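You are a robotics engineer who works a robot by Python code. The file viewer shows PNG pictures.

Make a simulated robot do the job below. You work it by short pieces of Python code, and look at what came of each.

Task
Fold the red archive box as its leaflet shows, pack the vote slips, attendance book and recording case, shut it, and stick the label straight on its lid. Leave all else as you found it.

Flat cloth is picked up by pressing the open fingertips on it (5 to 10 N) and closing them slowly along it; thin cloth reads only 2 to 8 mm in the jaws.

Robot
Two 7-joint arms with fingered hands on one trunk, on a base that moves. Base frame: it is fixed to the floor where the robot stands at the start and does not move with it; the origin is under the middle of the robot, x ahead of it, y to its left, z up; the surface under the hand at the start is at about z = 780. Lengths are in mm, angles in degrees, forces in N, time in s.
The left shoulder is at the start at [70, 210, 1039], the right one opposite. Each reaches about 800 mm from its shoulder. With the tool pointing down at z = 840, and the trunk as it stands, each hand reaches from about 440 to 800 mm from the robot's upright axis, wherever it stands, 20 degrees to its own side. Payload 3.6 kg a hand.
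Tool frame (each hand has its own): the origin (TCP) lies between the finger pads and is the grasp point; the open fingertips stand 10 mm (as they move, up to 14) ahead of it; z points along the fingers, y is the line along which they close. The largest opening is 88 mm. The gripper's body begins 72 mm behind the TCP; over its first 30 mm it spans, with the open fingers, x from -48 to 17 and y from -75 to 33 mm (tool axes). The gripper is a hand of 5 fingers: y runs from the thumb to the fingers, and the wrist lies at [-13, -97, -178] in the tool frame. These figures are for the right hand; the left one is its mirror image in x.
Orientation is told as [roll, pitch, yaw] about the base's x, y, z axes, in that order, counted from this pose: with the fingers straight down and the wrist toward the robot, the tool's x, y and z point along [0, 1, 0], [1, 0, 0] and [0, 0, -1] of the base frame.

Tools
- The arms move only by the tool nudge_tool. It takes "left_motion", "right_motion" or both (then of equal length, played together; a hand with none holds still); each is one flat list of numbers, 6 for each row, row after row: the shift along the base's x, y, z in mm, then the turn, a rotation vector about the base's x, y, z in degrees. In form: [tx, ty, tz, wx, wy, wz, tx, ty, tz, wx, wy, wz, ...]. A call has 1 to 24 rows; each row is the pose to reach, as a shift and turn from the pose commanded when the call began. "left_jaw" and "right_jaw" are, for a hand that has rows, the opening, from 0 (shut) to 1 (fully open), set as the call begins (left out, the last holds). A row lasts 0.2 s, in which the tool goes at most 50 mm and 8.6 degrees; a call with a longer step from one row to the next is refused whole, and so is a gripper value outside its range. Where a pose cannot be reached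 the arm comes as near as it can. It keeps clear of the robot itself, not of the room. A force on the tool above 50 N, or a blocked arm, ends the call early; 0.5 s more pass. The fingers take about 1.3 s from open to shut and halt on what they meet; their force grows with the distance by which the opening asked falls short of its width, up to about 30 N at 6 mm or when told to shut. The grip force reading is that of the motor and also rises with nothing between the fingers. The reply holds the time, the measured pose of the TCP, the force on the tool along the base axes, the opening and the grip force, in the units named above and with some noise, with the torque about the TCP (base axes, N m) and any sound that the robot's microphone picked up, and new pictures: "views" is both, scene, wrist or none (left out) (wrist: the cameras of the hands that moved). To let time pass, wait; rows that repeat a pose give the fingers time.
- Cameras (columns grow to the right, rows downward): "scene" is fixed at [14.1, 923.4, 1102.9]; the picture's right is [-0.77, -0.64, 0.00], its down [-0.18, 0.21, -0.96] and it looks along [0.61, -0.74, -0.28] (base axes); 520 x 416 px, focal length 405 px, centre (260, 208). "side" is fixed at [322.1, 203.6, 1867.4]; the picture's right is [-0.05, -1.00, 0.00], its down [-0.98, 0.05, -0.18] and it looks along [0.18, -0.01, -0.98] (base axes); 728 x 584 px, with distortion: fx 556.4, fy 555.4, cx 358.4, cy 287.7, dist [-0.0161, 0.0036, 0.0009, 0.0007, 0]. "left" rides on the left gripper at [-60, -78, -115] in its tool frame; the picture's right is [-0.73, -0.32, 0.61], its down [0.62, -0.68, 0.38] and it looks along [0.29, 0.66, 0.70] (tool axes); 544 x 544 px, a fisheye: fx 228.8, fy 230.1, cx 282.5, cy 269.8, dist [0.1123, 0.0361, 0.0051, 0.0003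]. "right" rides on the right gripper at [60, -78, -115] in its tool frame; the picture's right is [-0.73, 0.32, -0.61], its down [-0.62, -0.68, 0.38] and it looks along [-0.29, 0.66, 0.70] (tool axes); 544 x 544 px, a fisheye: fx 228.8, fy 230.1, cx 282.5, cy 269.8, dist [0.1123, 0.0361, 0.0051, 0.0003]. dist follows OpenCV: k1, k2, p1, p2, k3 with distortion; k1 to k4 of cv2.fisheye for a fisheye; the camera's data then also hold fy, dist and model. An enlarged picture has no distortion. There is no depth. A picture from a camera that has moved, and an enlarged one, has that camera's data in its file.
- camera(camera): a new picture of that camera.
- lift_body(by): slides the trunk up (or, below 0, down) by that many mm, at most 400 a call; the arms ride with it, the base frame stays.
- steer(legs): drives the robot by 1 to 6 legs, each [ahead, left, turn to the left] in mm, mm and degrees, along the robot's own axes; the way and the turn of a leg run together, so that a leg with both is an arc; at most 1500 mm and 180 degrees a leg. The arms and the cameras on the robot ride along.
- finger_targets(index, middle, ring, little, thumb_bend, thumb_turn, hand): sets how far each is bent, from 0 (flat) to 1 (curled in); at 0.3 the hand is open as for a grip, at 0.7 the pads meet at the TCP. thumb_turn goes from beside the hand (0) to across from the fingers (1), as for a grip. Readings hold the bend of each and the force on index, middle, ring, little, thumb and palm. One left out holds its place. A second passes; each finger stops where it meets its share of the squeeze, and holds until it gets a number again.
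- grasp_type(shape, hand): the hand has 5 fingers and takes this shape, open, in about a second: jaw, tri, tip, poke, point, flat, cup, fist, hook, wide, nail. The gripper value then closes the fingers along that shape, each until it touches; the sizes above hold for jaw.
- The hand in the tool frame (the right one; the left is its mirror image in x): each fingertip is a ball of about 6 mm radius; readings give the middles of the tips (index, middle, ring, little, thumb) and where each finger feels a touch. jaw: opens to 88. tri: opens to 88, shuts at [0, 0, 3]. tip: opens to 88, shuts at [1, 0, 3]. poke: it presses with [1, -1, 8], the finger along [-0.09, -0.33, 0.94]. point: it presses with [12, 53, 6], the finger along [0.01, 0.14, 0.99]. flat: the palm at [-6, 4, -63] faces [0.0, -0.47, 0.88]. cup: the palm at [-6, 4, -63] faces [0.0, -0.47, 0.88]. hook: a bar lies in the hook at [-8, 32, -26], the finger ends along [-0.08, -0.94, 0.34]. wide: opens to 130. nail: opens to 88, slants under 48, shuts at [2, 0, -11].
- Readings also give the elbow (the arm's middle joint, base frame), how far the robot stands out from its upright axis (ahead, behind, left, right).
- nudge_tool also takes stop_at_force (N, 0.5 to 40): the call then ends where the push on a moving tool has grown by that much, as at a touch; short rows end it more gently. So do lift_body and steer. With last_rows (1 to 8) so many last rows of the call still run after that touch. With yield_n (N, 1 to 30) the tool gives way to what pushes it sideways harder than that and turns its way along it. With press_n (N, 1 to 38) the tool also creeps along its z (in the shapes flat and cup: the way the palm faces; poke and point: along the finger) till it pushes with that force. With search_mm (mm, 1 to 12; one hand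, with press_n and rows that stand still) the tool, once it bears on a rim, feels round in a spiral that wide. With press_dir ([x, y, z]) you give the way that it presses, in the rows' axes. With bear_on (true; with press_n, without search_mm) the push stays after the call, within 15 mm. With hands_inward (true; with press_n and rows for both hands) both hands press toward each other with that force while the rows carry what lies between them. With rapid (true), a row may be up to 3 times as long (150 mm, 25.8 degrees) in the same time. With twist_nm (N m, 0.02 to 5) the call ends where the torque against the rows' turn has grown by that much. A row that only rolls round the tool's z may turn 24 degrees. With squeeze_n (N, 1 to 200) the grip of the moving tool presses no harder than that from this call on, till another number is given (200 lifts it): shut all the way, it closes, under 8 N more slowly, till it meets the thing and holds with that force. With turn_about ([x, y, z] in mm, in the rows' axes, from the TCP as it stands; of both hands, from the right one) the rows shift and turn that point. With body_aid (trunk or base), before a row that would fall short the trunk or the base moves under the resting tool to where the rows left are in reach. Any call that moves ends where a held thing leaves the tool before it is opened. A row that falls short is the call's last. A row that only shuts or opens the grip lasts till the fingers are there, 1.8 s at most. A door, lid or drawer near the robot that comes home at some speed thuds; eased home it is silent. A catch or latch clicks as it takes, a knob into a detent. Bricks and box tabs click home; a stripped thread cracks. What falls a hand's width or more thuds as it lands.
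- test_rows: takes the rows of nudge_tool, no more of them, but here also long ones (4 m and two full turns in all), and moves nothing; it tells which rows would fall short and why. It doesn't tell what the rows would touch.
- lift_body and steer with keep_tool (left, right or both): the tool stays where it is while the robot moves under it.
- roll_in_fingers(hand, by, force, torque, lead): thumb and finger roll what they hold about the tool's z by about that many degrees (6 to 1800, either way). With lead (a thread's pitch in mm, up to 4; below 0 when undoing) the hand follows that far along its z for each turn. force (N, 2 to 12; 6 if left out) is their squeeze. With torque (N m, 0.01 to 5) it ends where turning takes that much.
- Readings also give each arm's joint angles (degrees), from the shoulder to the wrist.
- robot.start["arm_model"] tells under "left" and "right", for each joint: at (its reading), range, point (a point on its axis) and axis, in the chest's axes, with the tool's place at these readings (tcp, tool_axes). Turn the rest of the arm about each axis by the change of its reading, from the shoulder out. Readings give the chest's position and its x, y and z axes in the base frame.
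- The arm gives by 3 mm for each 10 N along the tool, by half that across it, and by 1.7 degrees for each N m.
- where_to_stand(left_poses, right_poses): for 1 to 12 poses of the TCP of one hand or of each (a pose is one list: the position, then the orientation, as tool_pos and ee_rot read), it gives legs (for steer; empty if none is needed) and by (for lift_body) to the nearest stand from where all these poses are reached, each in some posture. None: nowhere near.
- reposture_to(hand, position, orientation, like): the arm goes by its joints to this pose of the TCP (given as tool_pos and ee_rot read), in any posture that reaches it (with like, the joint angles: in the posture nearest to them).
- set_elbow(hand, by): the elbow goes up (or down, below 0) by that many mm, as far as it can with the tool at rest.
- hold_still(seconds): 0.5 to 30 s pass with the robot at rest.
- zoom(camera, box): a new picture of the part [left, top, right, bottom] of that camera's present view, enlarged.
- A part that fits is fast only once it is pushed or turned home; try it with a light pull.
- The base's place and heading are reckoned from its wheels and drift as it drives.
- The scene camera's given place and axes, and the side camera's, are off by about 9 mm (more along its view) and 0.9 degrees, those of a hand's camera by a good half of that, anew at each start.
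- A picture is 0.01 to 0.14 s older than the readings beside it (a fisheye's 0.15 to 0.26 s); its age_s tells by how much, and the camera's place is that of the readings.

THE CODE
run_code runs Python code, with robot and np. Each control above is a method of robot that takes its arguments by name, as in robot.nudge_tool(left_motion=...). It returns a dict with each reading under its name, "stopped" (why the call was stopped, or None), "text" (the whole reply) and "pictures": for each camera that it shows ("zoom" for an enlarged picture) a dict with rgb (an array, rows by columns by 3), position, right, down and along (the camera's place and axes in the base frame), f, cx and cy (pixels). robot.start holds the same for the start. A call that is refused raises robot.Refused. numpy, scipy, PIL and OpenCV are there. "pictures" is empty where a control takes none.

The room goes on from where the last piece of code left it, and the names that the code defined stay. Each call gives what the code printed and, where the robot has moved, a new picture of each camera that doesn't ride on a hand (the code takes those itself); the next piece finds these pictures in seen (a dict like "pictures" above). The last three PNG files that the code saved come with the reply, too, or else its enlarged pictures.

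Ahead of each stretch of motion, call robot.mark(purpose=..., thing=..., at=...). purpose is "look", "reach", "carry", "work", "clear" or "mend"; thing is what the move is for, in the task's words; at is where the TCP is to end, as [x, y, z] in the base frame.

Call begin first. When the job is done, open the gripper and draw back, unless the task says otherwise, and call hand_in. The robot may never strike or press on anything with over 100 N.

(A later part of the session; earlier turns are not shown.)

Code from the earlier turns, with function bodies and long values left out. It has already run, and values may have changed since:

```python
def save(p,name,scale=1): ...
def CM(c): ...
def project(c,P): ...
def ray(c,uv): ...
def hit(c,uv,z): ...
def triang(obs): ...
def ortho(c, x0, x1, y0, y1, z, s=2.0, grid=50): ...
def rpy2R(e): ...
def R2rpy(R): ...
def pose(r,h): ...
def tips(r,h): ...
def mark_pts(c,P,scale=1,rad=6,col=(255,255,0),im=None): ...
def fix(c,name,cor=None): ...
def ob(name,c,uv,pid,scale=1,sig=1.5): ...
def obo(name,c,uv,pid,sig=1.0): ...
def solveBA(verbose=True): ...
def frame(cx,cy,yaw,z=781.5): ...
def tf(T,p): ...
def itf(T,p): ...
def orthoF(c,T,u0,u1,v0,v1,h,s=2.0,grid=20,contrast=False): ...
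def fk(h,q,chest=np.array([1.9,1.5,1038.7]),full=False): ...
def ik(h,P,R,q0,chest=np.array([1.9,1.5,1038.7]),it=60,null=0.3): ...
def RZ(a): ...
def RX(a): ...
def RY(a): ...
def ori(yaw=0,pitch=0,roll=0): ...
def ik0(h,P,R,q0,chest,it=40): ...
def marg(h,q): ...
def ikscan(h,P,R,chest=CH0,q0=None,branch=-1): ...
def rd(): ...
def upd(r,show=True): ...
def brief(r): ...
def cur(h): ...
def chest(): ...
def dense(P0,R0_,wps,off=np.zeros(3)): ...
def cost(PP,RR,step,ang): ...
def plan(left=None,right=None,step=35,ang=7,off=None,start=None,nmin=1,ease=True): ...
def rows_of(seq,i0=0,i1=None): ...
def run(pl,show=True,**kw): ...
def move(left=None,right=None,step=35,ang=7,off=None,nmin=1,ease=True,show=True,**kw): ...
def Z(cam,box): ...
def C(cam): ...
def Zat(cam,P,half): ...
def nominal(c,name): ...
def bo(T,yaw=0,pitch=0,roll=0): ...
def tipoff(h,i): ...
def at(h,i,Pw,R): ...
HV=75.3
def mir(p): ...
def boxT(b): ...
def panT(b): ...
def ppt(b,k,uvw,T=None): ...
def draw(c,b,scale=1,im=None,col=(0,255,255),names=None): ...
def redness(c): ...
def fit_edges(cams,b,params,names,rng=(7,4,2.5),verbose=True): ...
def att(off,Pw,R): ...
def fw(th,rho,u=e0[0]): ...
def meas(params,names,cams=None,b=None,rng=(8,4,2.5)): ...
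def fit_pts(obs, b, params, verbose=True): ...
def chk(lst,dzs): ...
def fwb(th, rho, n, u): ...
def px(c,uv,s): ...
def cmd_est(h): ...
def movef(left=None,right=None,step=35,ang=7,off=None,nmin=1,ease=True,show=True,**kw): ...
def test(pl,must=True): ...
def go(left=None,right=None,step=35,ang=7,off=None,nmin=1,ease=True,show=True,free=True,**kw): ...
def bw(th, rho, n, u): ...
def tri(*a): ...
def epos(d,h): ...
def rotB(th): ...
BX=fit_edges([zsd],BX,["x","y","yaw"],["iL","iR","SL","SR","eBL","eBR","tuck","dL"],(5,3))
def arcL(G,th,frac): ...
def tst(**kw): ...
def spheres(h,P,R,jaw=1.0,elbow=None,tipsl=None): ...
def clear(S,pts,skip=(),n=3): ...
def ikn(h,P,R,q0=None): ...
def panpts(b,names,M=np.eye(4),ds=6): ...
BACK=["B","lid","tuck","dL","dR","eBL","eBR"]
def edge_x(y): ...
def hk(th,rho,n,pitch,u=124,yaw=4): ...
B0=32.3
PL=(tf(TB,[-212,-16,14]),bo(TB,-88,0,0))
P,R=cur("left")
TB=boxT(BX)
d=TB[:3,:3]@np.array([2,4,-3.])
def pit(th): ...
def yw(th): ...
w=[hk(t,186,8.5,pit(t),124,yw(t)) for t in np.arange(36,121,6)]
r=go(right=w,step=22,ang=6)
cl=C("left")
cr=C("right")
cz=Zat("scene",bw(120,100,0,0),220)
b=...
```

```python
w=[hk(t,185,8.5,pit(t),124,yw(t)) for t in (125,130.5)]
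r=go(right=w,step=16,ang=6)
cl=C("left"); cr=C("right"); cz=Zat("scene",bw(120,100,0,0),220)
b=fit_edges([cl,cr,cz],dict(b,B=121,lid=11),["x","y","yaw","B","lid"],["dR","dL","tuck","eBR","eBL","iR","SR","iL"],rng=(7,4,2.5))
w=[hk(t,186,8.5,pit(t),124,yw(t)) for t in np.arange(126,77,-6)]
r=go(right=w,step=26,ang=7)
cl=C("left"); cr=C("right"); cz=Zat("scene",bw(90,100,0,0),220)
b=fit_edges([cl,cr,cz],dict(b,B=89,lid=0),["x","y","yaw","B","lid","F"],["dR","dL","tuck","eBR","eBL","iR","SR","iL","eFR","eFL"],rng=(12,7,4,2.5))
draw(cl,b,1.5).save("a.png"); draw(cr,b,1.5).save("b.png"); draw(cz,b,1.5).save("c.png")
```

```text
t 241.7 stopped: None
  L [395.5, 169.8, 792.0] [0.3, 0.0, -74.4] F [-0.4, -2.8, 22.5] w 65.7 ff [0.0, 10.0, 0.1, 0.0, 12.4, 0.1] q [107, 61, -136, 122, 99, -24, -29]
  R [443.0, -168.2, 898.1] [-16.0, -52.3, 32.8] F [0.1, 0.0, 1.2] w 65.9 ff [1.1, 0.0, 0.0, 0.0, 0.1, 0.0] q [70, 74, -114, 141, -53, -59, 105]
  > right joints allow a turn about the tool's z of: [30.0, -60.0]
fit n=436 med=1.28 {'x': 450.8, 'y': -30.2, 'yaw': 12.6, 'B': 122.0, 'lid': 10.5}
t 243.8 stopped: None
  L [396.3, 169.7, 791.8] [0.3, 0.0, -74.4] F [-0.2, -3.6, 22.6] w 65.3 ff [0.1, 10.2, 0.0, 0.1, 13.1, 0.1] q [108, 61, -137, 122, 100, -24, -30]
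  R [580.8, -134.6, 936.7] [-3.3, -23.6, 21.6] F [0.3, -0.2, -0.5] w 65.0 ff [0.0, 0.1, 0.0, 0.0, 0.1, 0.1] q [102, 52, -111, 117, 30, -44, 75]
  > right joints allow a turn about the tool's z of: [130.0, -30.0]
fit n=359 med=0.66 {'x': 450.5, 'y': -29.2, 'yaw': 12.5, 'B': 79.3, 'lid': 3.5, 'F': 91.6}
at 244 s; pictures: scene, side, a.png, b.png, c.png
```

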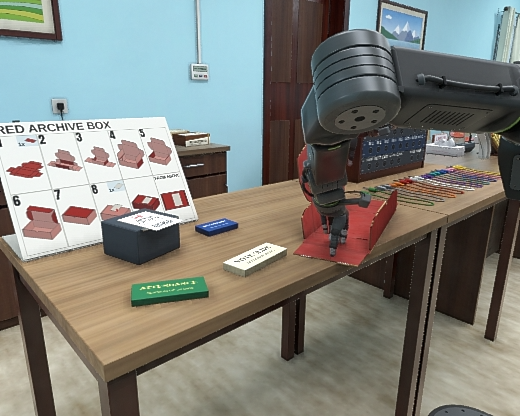

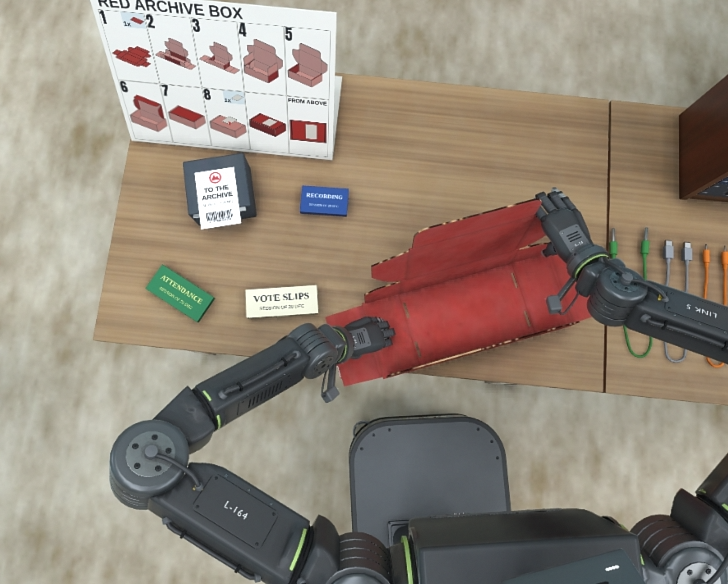

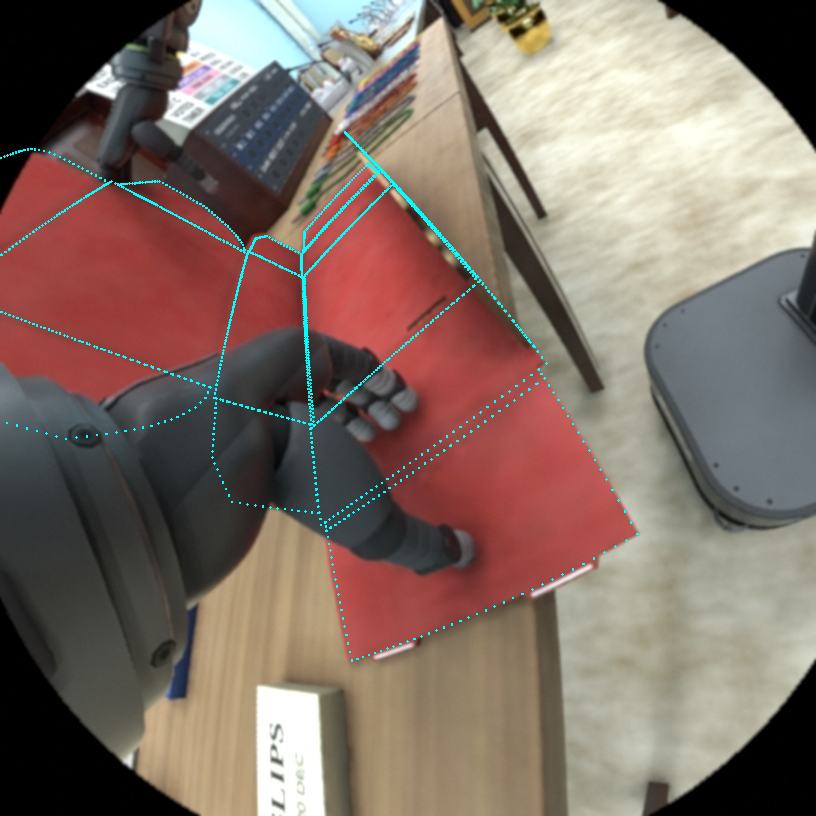

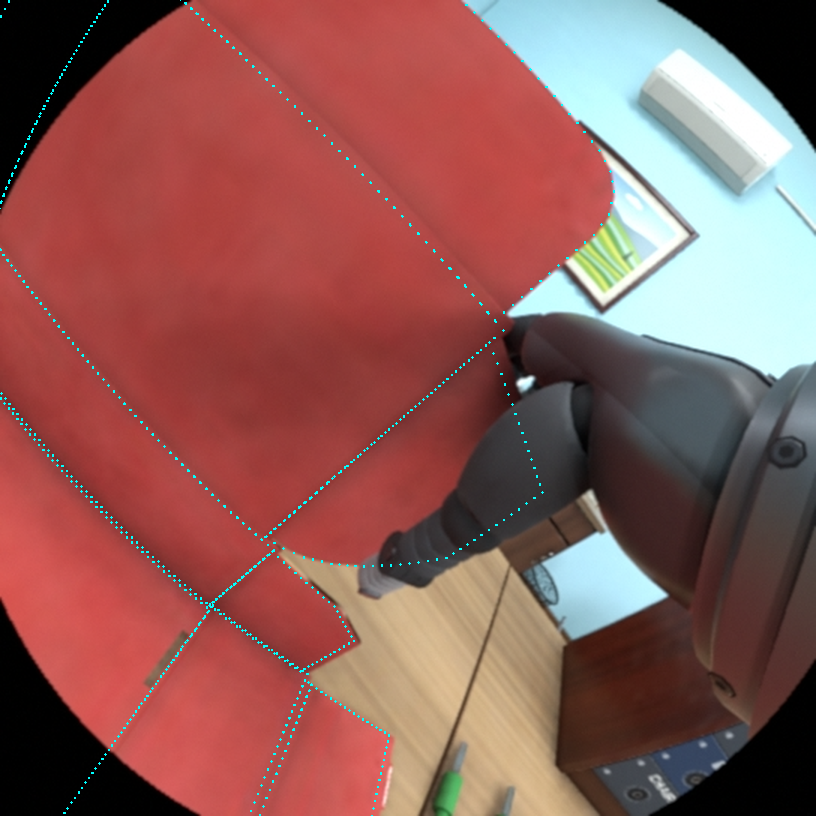

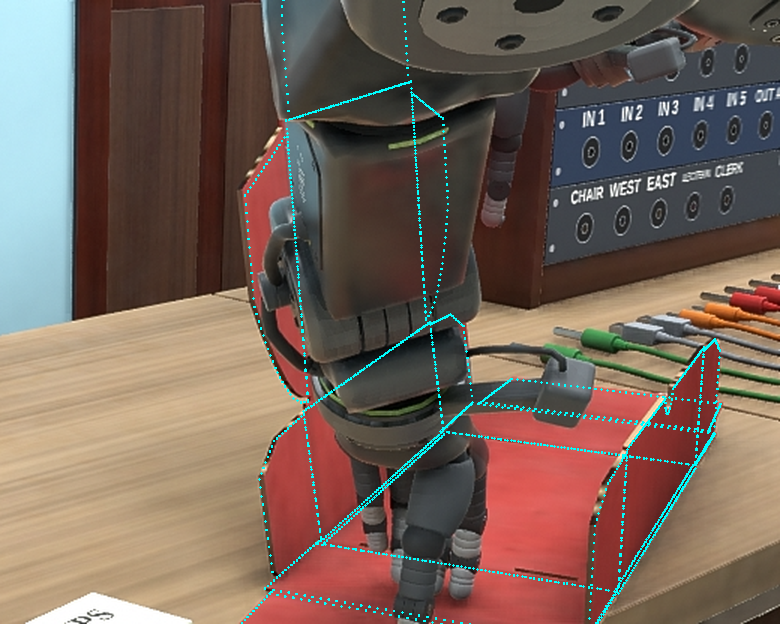

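```python
BX.update(x=450.6,y=-29.6,yaw=12.55,B=79.3,lid=3.5,F=92); TB=boxT(BX)
def pit(th): return np.interp(th,[32,50,70,90,110,128,145],[2,-8,-19,-31,-43,-54,-66])
def yw(th): return np.interp(th,[32,128,145],[4,12,16])
q0=None
for t in (100,120,130,136,142):
    PR=hk(t,185,8.5,pit(t),124,yw(t)); q,e,el=ikn("right",*PR,q0); q0=q
    S=spheres("right",*PR,1,el); print(t,np.round(q).astype(int),round(e,3),clear(S,panpts(BX,["F","eFR","SR","iR"]),n=3))
print(tst(right=[hk(t,185,8.5,pit(t),124,yw(t)) for t in np.arange(82,143,6)]))
S=spheres("left",*cur("left"),0.75,rd()["left_elbow"]); print(clear(S,panpts(dict(BX,B=134,lid=11),BACK),n=4))
```

```text
100 [  93   65 -109  134    1  -50   86] 0.0 [('th', 85), ('thtip', 86), ('cam', 115)]
120 [  78   73 -111  142  -35  -55   98] 0.0 [('thtip', 34), ('th', 35), ('palm', 93)]
130 [  70   74 -114  141  -54  -59  105] 0.0 [('thtip', 6), ('th', 14), ('palm', 80)]
136 [  66   74 -116  139  -66  -63  109] 0.0 [('thtip', -2), ('th', 12), ('f0', 69)]
142 [  62   72 -118  136  -76  -67  112] 0.0 [('thtip', 5), ('th', 19), ('f0', 56)]
every row is in reach
[('f3', -1), ('tip3', 10), ('f2', 10), ('f0', 18)]
at 244 s; pictures: scene, side
```

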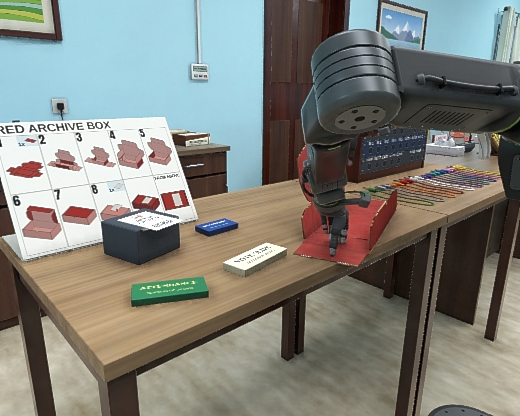

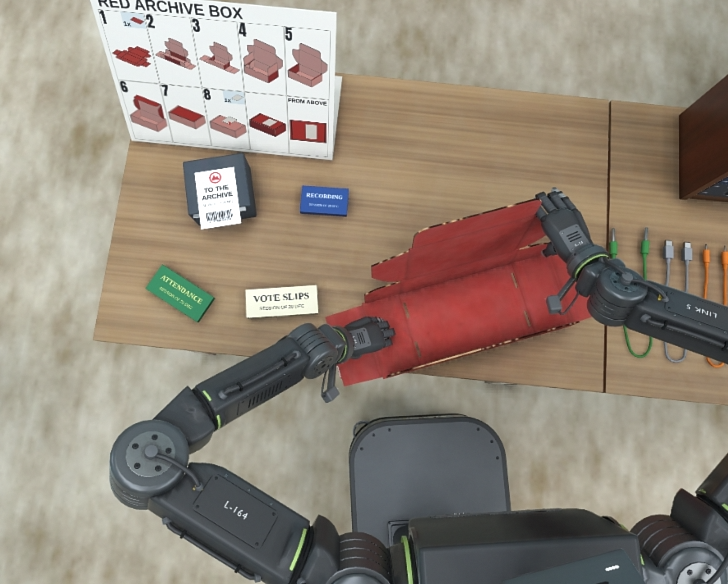

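```python
robot.mark(purpose="work",thing="red archive box: overfold the back wall so it stays upright",at=hk(141,185,8.5,pit(141))[0].round().tolist())
r=upd(robot.finger_targets(thumb_bend=0.05,hand="right"),False); print(r["right_fingertips"])
r=go(right=[hk(t,184,8.5,pit(t),124,yw(t)) for t in list(np.arange(84,139,6))+[141]],step=26,ang=7)
r=upd(robot.hold_still(seconds=1.5),False); print(r["right_mean force"],r["right_finger forces"],np.round(itf(TB,tips(r,"right"))))
cl=C("left"); cr=C("right"); cz=Zat("scene",bw(120,100,0,0),220)
b=fit_edges([cl,cr,cz],dict(BX,B=133,lid=11),["x","y","yaw","B","lid"],["dR","dL","tuck","eBR","eBL","iR","SR","iL"],rng=(7,4,2.5))
draw(cz,b,1.5).save("c.png")
r=go(right=[hk(t,186,8.5,pit(t),124,yw(t)) for t in np.arange(136,81,-6)],step=28,ang=7)
cl=C("left"); cr=C("right"); cz=Zat("scene",bw(90,100,0,0),220)
b=fit_edges([cl,cr,cz],dict(b,B=88,lid=3),["x","y","yaw","B","lid","F"],["dR","dL","tuck","eBR","eBL","iR","SR","iL","eFR","eFL"],rng=(12,7,4,2.5))
draw(cl,b,1.5).save("a.png"); draw(cr,b,1.5).save("b.png")
```

```text
[[5.3, 28.3, -14.3], [-8.8, 30.9, -8.0], [-23.7, 26.1, -13.4], [-40.8, 50.0, -16.8], [1.6, -61.4, -3.8]]
t 247.0 stopped: None
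  L [396.0, 170.5, 792.6] [0.5, -0.1, -74.3] F [0.6, -2.9, 25.1] w 65.7 ff [0.0, 10.5, 0.0, 0.5, 14.1, 0.1] q [107, 60, -137, 122, 100, -23, -30]
  R [417.7, -176.7, 885.0] [-29.4, -59.9, 45.2] F [4.9, -3.3, 29.2] w 48.0 ff [1.1, 0.0, 0.1, 0.1, 29.6, 0.0] q [63, 73, -118, 137, -75, -66, 111]
  > right joints allow a turn about the tool's z of: [120.0, -60.0]
[4.82, -5.85, 30.72] [0.9, 0.1, 0.1, 0.1, 30.4, 0.1] [[122. -66. 135.]
 [136. -57. 138.]
 [152. -62. 140.]
 [162. -53. 167.]
 [147. -73.  77.]]
fit n=428 med=1.23 {'x': 451.0, 'y': -30.3, 'yaw': 12.3, 'B': 129.3, 'lid': 13.9}
t 250.0 stopped: stopped in row 6 (right hand): the held thing left the tool; the commanded pose is now the measured one
  L [396.1, 170.0, 792.7] [0.3, 0.0, -74.3] F [-0.1, -2.8, 24.0] w 65.6 ff [0.0, 10.8, 0.0, 0.1, 13.7, 0.1] q [107, 61, -137, 122, 100, -24, -30]
  R [472.1, -168.1, 914.4] [-10.0, -45.5, 27.0] F [0.4, 0.0, 0.7] w 75.5 ff [0.6, 0.0, 0.0, 0.1, 0.1, 0.0] q [76, 72, -107, 141, -30, -53, 97]
  > right joints allow a turn about the tool's z of: [30.0, -60.0]
  > stopped in row 6 (right hand): the held thing left the tool; the commanded pose is now the measured one
fit n=321 med=1.04 {'x': 450.1, 'y': -30.2, 'yaw': 12.7, 'B': 110.2, 'lid': -25.7, 'F': 92.9}
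at 250 s; pictures: scene, side, c.png, a.png, b.png
```

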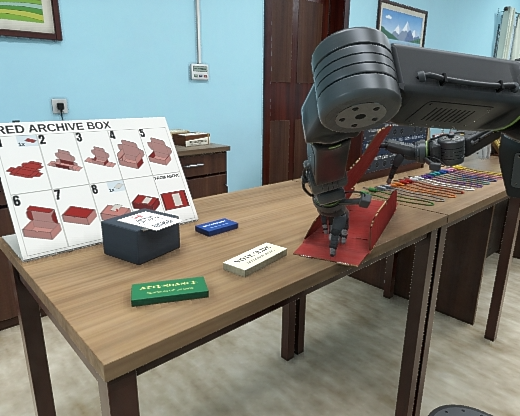

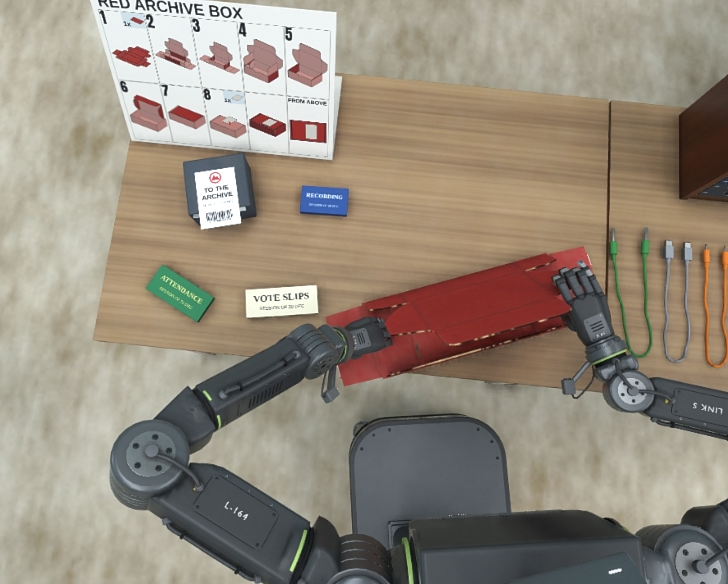

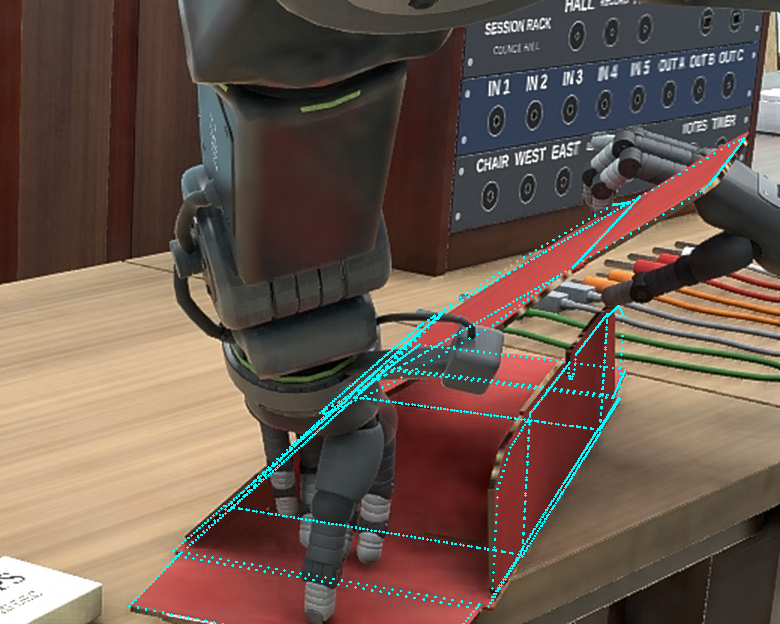

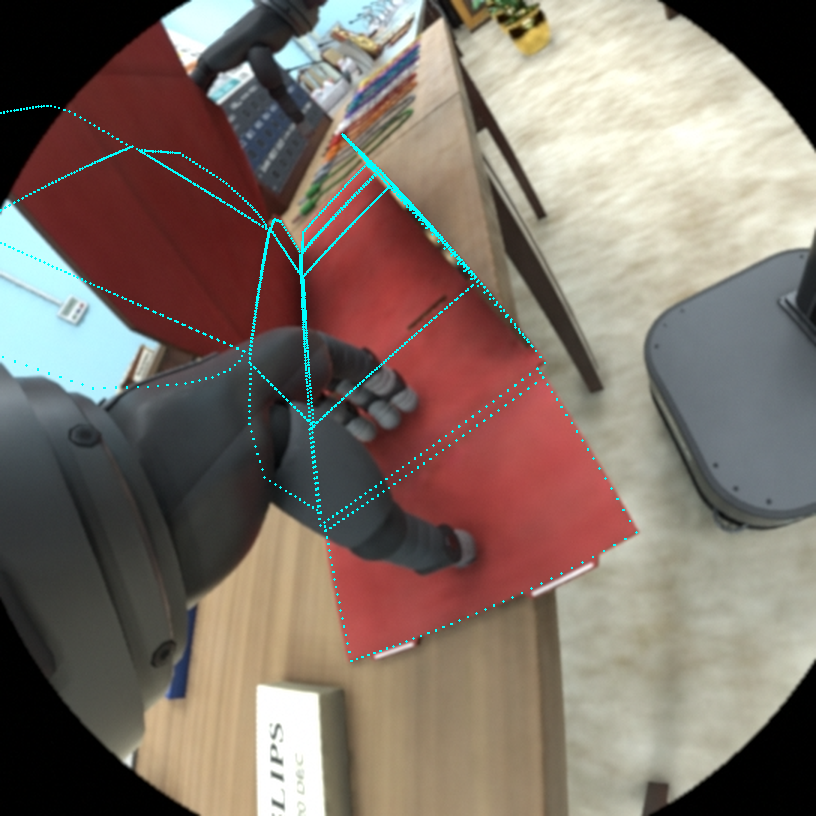

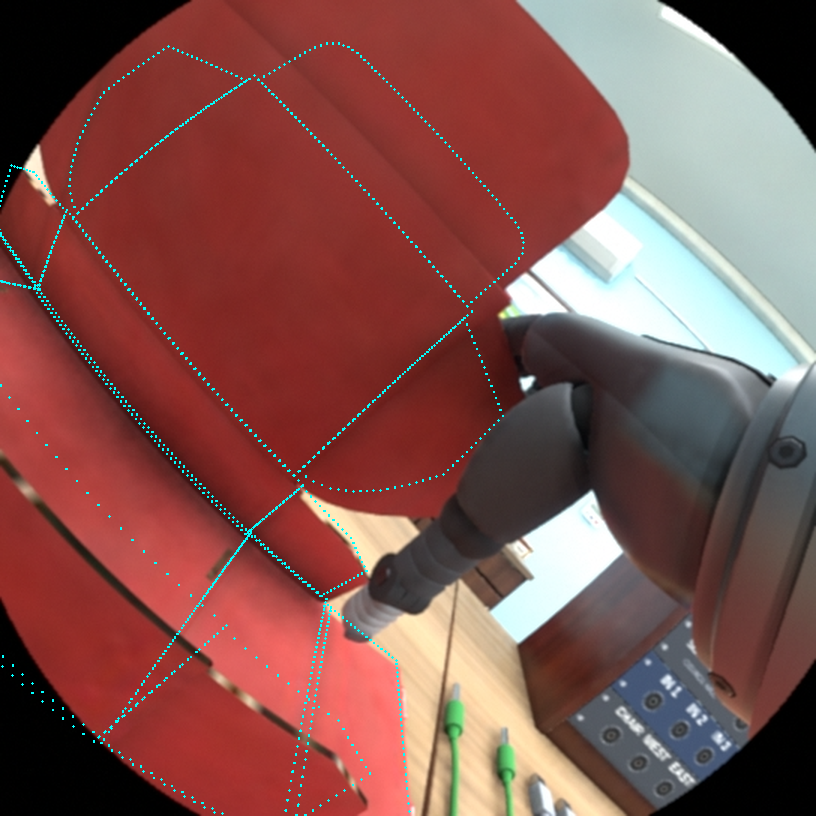

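```python
r=go(right=[hk(t,186,8.5,pit(t),124,yw(t)) for t in np.arange(112,80,-6)],step=28,ang=7)
cl=C("left"); cr=C("right"); cz=Zat("scene",bw(90,100,0,0),220); cs=Zat("side",tf(TB,[0,20,20]),300)
b=fit_edges([cl,cr,cz,cs],dict(BX,B=85,lid=4),["x","y","yaw","B","lid","F"],["dR","dL","tuck","eBR","eBL","iR","SR","iL","eFR","eFL"],rng=(12,7,4,2.5))
draw(cs,b,1.5).save("a.png"); draw(cr,b,1.5).save("b.png"); draw(cz,b,1.5).save("c.png")
```

```text
t 251.4 stopped: None
  L [397.2, 170.2, 792.4] [0.3, 0.0, -74.3] F [0.1, -2.4, 24.5] w 65.6 ff [0.1, 10.9, 0.1, 0.0, 13.9, 0.0] q [107, 60, -137, 122, 100, -23, -30]
  R [569.3, -140.1, 939.1] [-4.3, -26.2, 21.8] F [-0.6, -0.2, 0.4] w 76.1 ff [0.0, 0.0, 0.1, 0.1, 0.2, 0.1] q [97, 55, -106, 120, 24, -47, 76]
  > right joints allow a turn about the tool's z of: [100.0, -40.0]
fit n=700 med=0.84 {'x': 450.0, 'y': -29.3, 'yaw': 12.6, 'B': 94.5, 'lid': 4.7, 'F': 92.4}
at 251 s; pictures: scene, side, a.png, b.png, c.png
```

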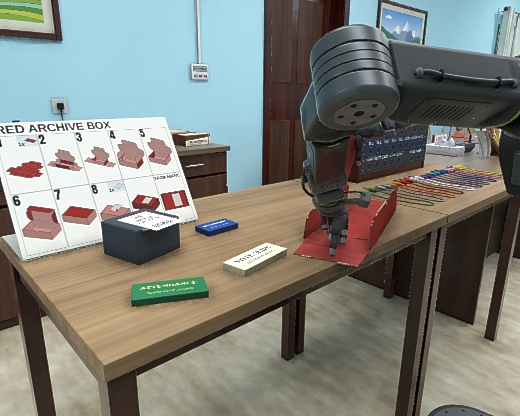

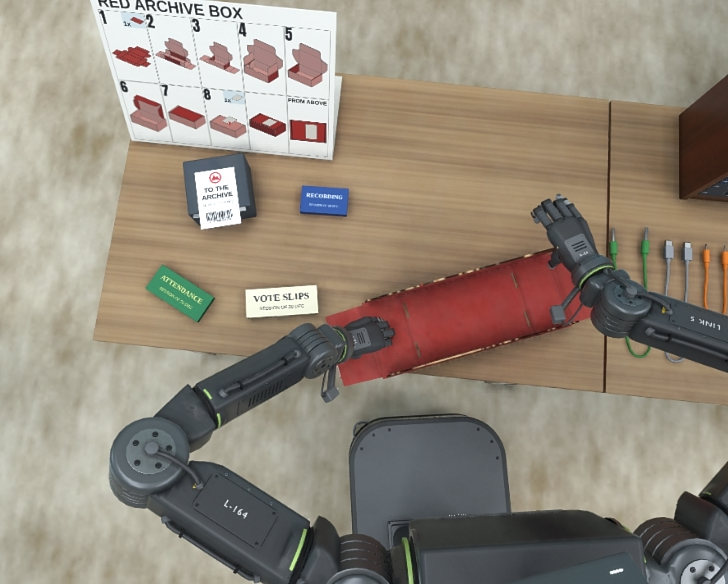

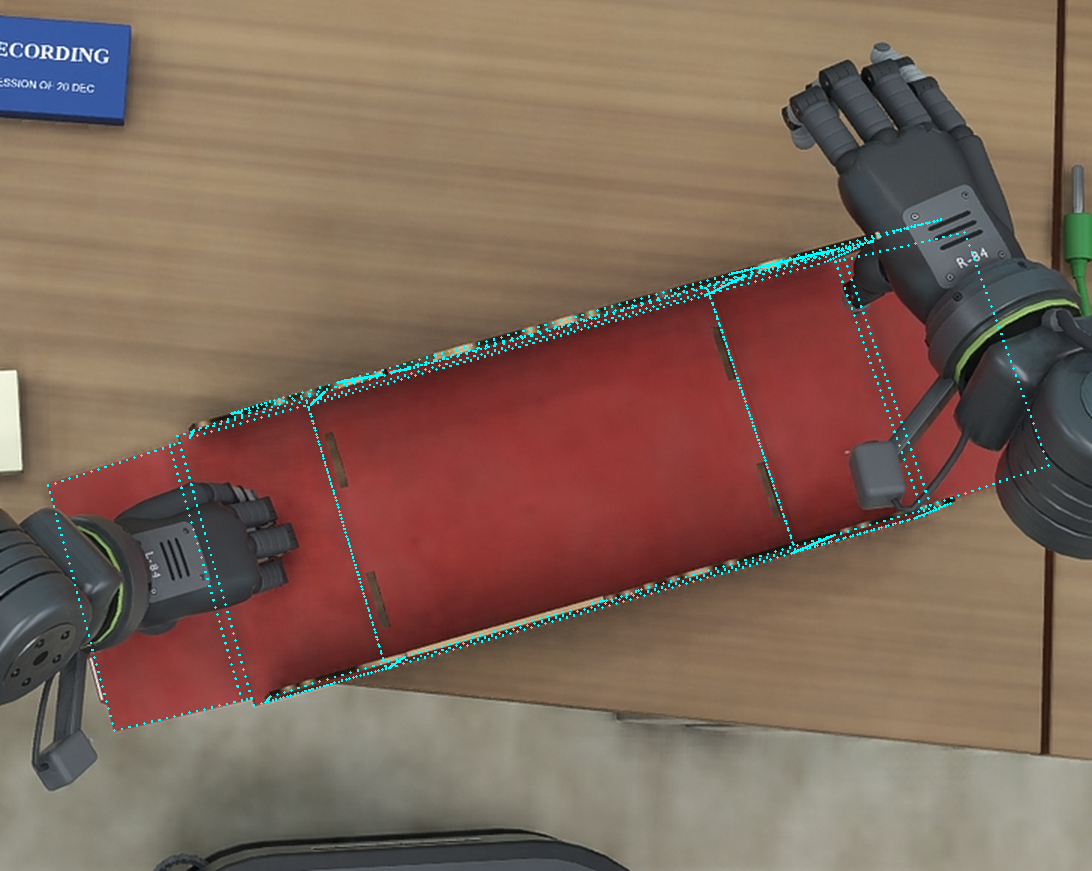

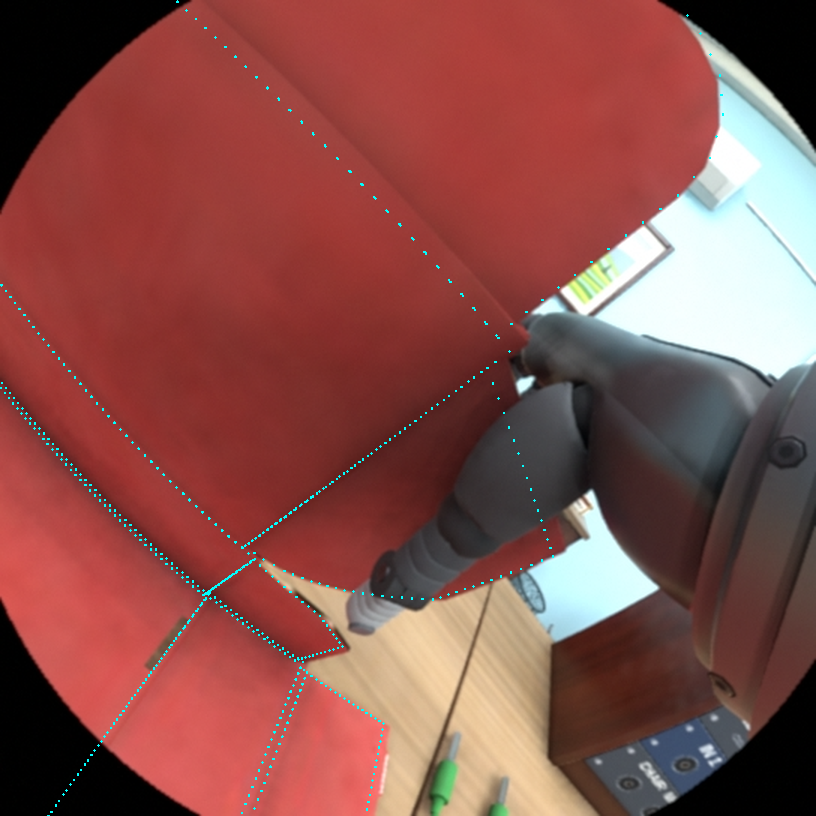

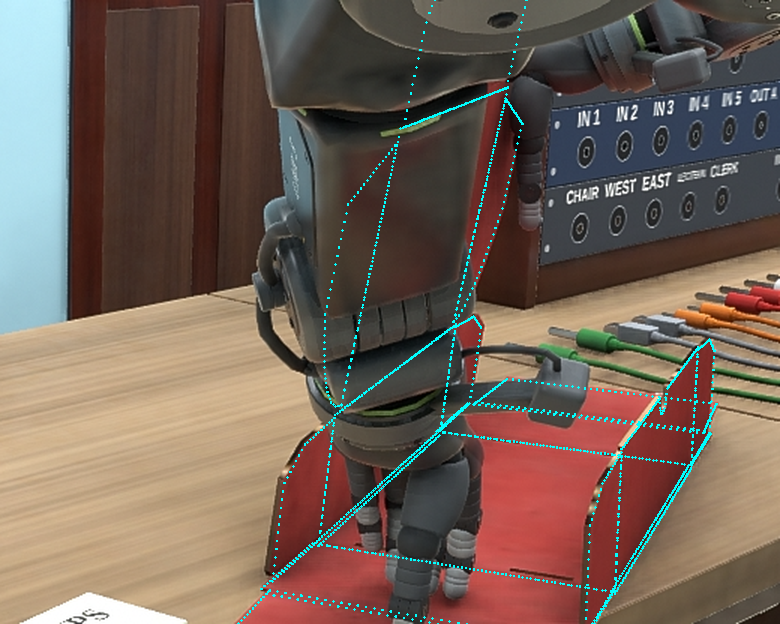

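```python
BX.update(x=450.2,y=-29.5,yaw=12.6,B=94.5,lid=4.7,F=92.4); TB=boxT(BX)
TT=np.array(rd()["right_fingertips"][4]); print(TT,np.round(tf(np.linalg.inv(TB)@np.linalg.inv(rotB(97)),tips(rd(),"right"))-[0,HV,0]))
def tk(th,rho,n,pitch,u=145,yaw=8): return att(TT,bw(th,rho,n,u),rotB(-pitch)[:3,:3]@bo(TB,yaw,0,0))
def pt2(th): return np.interp(th,[45,97],[-14,-32])
w=[tk(97,162,-14,pt2(97))]+[tk(t,160,-9,pt2(t)) for t in (92,84,76,68,60,52)]
robot.mark(purpose="mend",thing="red archive box: set the back wall upright",at=w[-1][0].round().tolist())
print(tst(right=w))
r=go(right=w,step=26,ang=7)
r=upd(robot.hold_still(seconds=1.2),False); print(r["right_mean force"],r["right_finger forces"])
cz=Zat("scene",bw(60,100,0,0),220); cs=Zat("side",tf(TB,[0,80,20]),300); cr=C("right")
b=fit_edges([cs,cr,cz],dict(BX,B=54,lid=-2),["B","lid"],["dR","dL","tuck","eBR","eBL"],rng=(12,7,4,2.5)); draw(cs,b,1.5).save("a.png")
r=go(right=[tk(t,160,-9,pt2(t)) for t in (60,70,80,90,98)],step=30,ang=7)
cz=Zat("scene",bw(90,100,0,0),220); cs=Zat("side",tf(TB,[0,20,20]),300); cr=C("right"); cl=C("left")
b=fit_edges([cl,cr,cz,cs],dict(BX,B=85,lid=3),["x","y","yaw","B","lid","F"],["dR","dL","tuck","eBR","eBL","iR","SR","iL","eFR","eFL"],rng=(14,9,5,2.5))
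draw(cs,b,1.5).save("b.png"); draw(cr,b,1.5).save("c.png")
```

```text
[  1.5 -62.5  -4.1] [[124. 177. -55.]
 [138. 173. -62.]
 [154. 177. -57.]
 [164. 190. -81.]
 [141. 138.  25.]]
every row is in reach
t 253.6 stopped: None
  L [397.1, 170.3, 792.4] [0.3, 0.0, -74.4] F [-0.6, -3.6, 23.9] w 65.6 ff [0.0, 10.1, 0.0, 0.0, 13.4, 0.0] q [107, 60, -138, 122, 99, -23, -30]
  R [702.0, -114.3, 927.7] [-2.3, -16.2, 20.9] F [0.1, 0.4, -0.8] w 80.3 ff [0.0, 0.1, 0.0, 0.0, 0.2, 0.1] q [100, 31, -112, 78, 62, -31, 49]
  > right joints allow a turn about the tool's z of: [100.0, -10.0]
[-0.39, 0.42, 0.23] [0.0, 0.1, 0.0, 0.0, 0.3, 0.0]
fit n=273 med=1.22 {'B': 54.9, 'lid': 0.0}
t 256.7 stopped: None
  L [397.0, 170.1, 792.4] [0.3, -0.1, -74.4] F [-0.4, -3.3, 23.7] w 65.7 ff [0.0, 11.0, 0.0, 0.0, 12.6, 0.0] q [107, 60, -137, 122, 100, -23, -30]
  R [576.9, -143.1, 967.8] [-5.1, -31.8, 22.3] F [-0.4, 0.0, 0.1] w 78.9 ff [0.0, 0.0, 0.1, 0.0, 0.0, 0.0] q [97, 57, -104, 122, 19, -46, 78]
  > right joints allow a turn about the tool's z of: [40.0, -40.0]
fit n=502 med=0.81 {'x': 449.8, 'y': -29.1, 'yaw': 12.5, 'B': 60.4, 'lid': 41.8, 'F': 92.5}
at 257 s; pictures: scene, side, a.png, b.png, c.png
```

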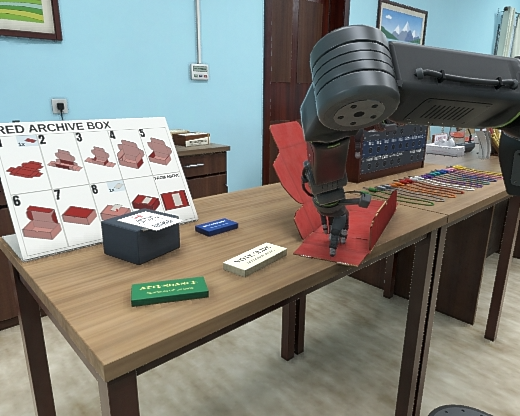

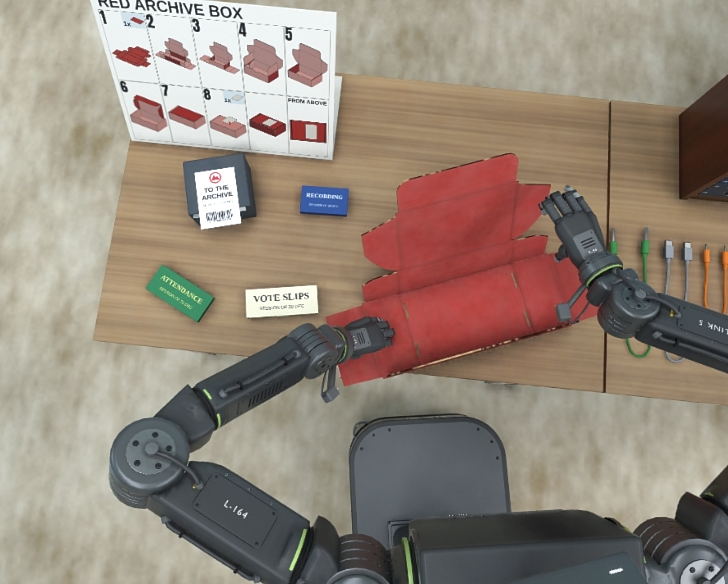

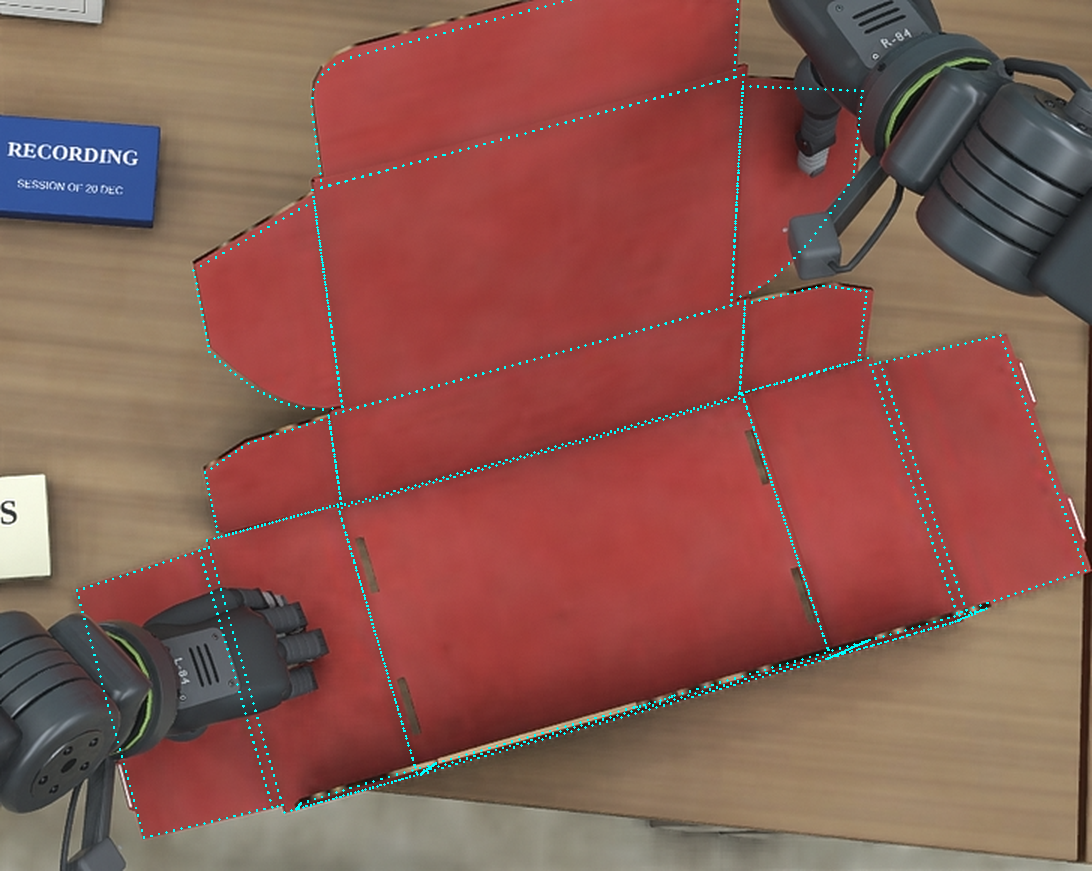

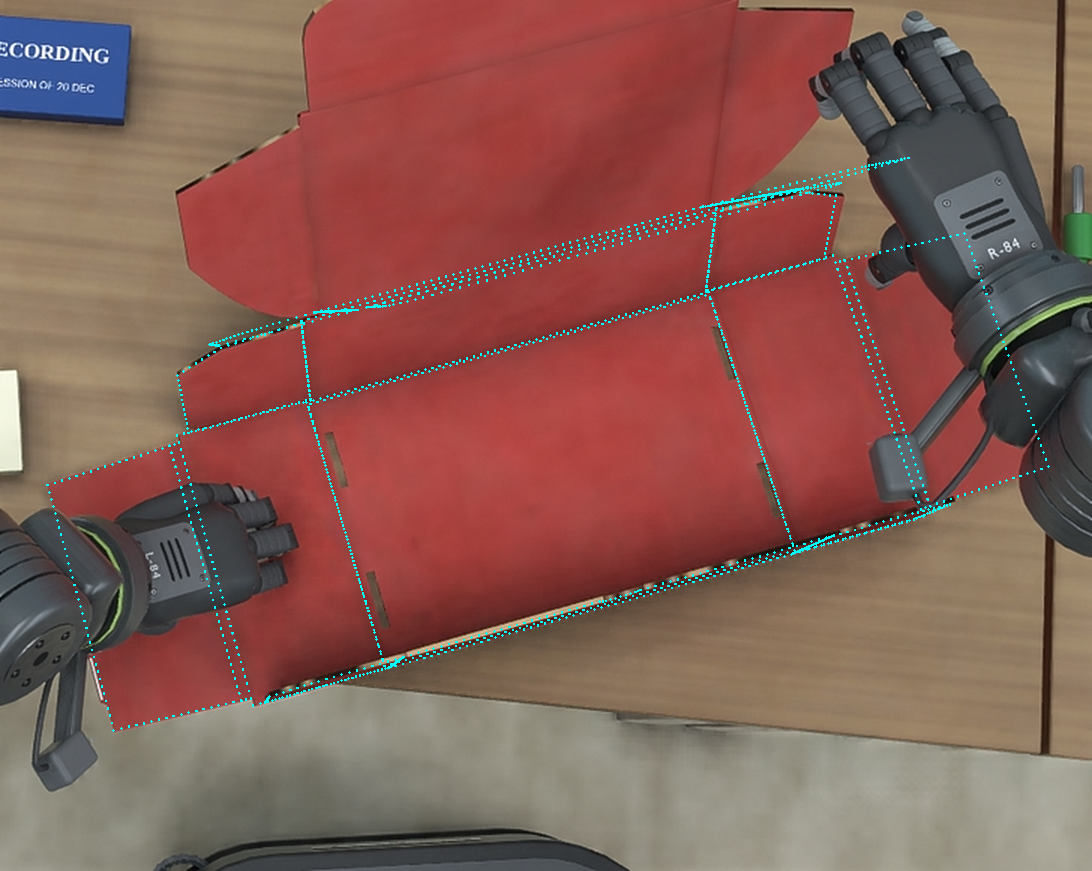

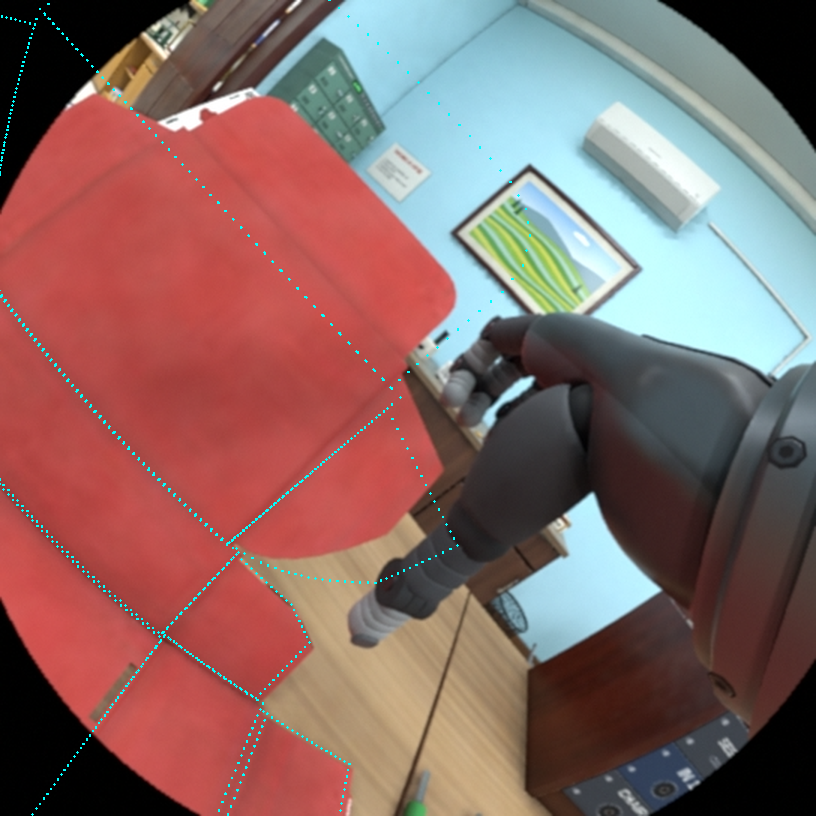

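```python
b=fit_edges([cl,cr,cz,cs],dict(BX,B=60,lid=2),["x","y","yaw","B","lid","F"],["dR","dL","tuck","eBR","eBL","iR","SR","iL","eFR","eFL"],rng=(12,7,4,2.5))
draw(cs,b,1.5).save("a.png"); draw(cr,b,1.5).save("b.png")
print(rd()["right_fingertips"])
```

```text
fit n=752 med=0.90 {'x': 450.1, 'y': -29.5, 'yaw': 12.4, 'B': 62.2, 'lid': -0.4, 'F': 92.1}
[[5.8, 27.8, -15.0], [-8.8, 30.9, -8.0], [-23.7, 26.1, -13.4], [-38.0, 51.0, -17.9], [0.8, -65.6, -6.0]]
at 257 s; pictures: a.png, b.png
```

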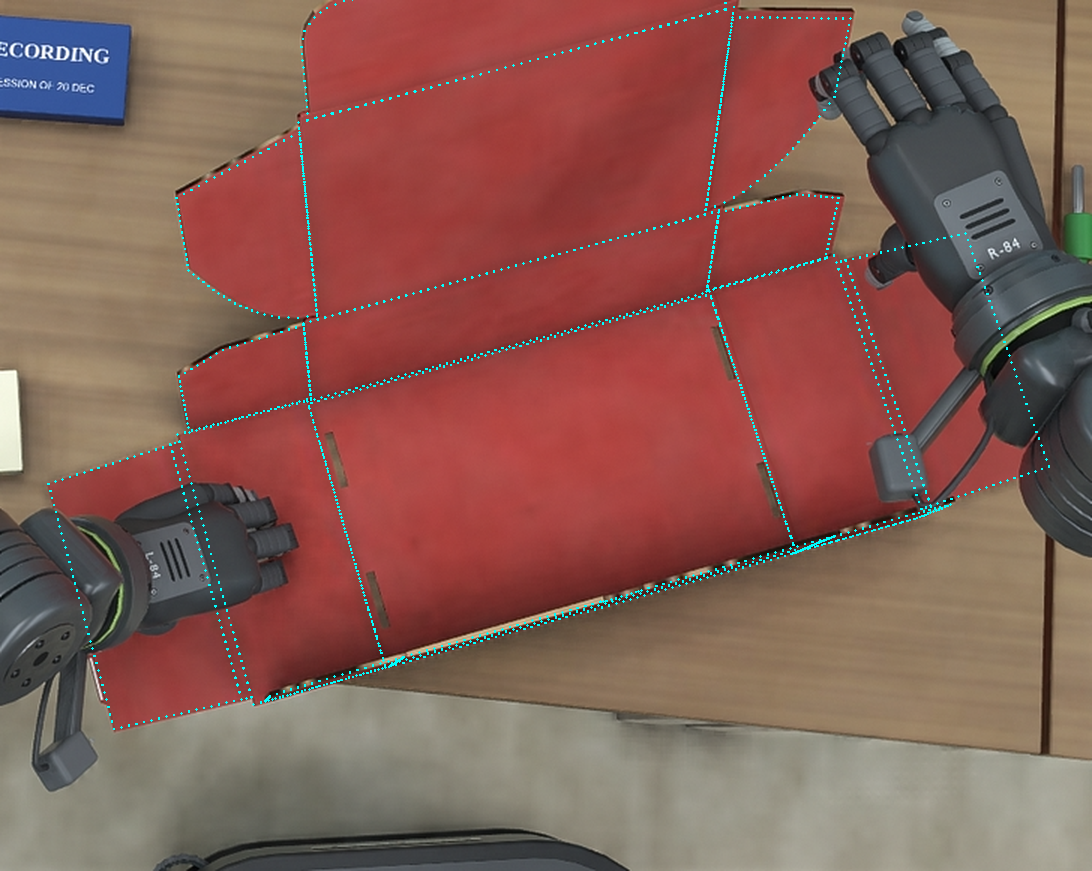

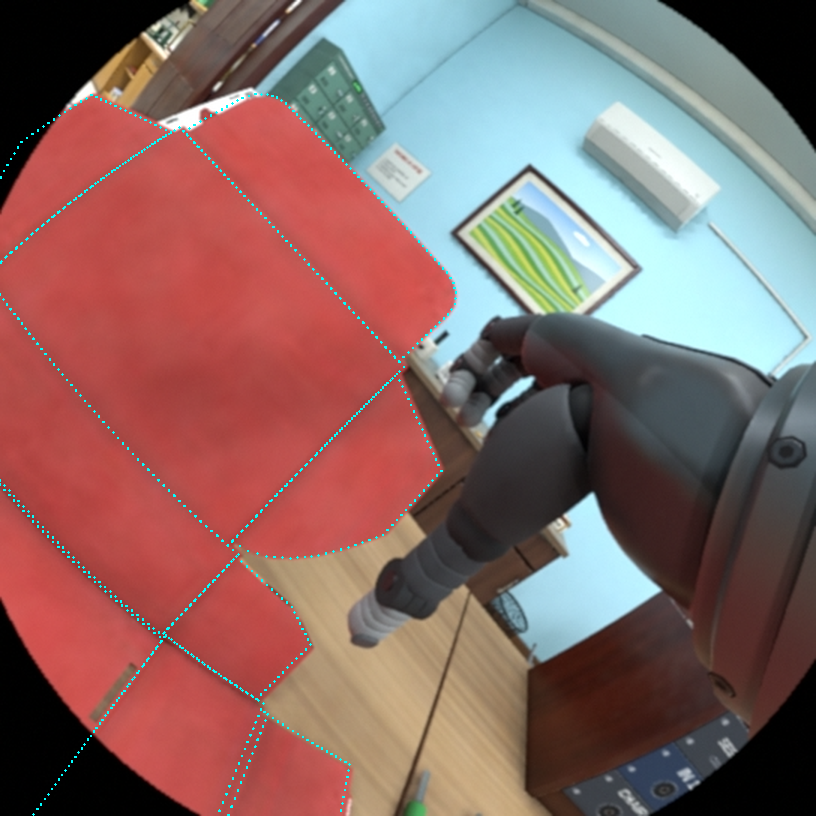

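```python
BX.update(x=450.1,y=-29.5,yaw=12.5,B=62.2,lid=0,F=92.2); TB=boxT(BX)
IT=np.array([5.8,27.8,-15.0])
w=[hk(76,229,8.5,pit(76),126,8),hk(62,226,22,pit(62),126,7),hk(62,188,15,pit(62),124,7)]+[hk(t,186,8.5,pit(t),124,yw(t)) for t in (66,72,78,84,91)]
robot.mark(purpose="mend",thing="red archive box: set the back wall upright",at=w[-1][0].round().tolist())
r=go(right=w,step=24,ang=7)
r=upd(robot.hold_still(seconds=0.8),False); print(r["right_mean force"],r["right_finger forces"])
cs=Zat("side",tf(TB,[0,20,20]),300); cr=C("right"); cl=C("left")
b=fit_edges([cl,cr,cs],dict(BX,B=88,lid=3),["B","lid"],["dR","dL","tuck","eBR","eBL"],rng=(9,5,2.5))
r=go(right=[hk(t,186,8.5,pit(t),124,yw(t)) for t in (85,80)],step=24,ang=7)
cs=Zat("side",tf(TB,[0,20,20]),300); cr=C("right"); cl=C("left")
b=fit_edges([cl,cr,cs],dict(BX,B=83,lid=1),["B","lid"],["dR","dL","tuck","eBR","eBL"],rng=(12,9,5,2.5))
draw(cs,b,1.5).save("a.png"); draw(cr,b,1.5).save("b.png")
```

```text
t 259.4 stopped: None
  L [396.9, 170.1, 792.4] [0.3, -0.1, -74.4] F [-0.1, -2.7, 23.8] w 65.7 ff [0.0, 11.3, 0.1, 0.0, 12.6, 0.0] q [107, 60, -137, 122, 100, -23, -30]
  R [542.7, -146.3, 939.9] [-5.3, -31.3, 22.4] F [0.1, 0.3, -0.1] w 79.7 ff [0.7, 0.0, 0.0, 0.1, 0.0, 0.1] q [94, 60, -107, 128, 12, -49, 82]
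  > right joints allow a turn about the tool's z of: [30.0, -50.0]
[0.44, 0.13, 0.32] [0.5, 0.0, 0.0, 0.1, 0.0, 0.0]
fit n=232 med=0.93 {'B': 89.3, 'lid': 1.8}
t 261.1 stopped: None
  L [397.0, 170.0, 792.4] [0.4, 0.0, -74.4] F [-0.2, -2.6, 23.5] w 65.3 ff [0.0, 11.0, 0.0, 0.0, 12.3, 0.0] q [107, 60, -137, 122, 100, -23, -30]
  R [573.9, -137.9, 938.7] [-3.6, -24.7, 21.3] F [0.7, 0.2, -0.1] w 78.8 ff [0.0, 0.0, 0.0, 0.1, 0.0, 0.0] q [98, 54, -107, 119, 27, -46, 75]
  > right joints allow a turn about the tool's z of: [120.0, -40.0]
fit n=181 med=0.91 {'B': 77.8, 'lid': 4.1}
at 261 s; pictures: scene, side, a.png, b.png
```

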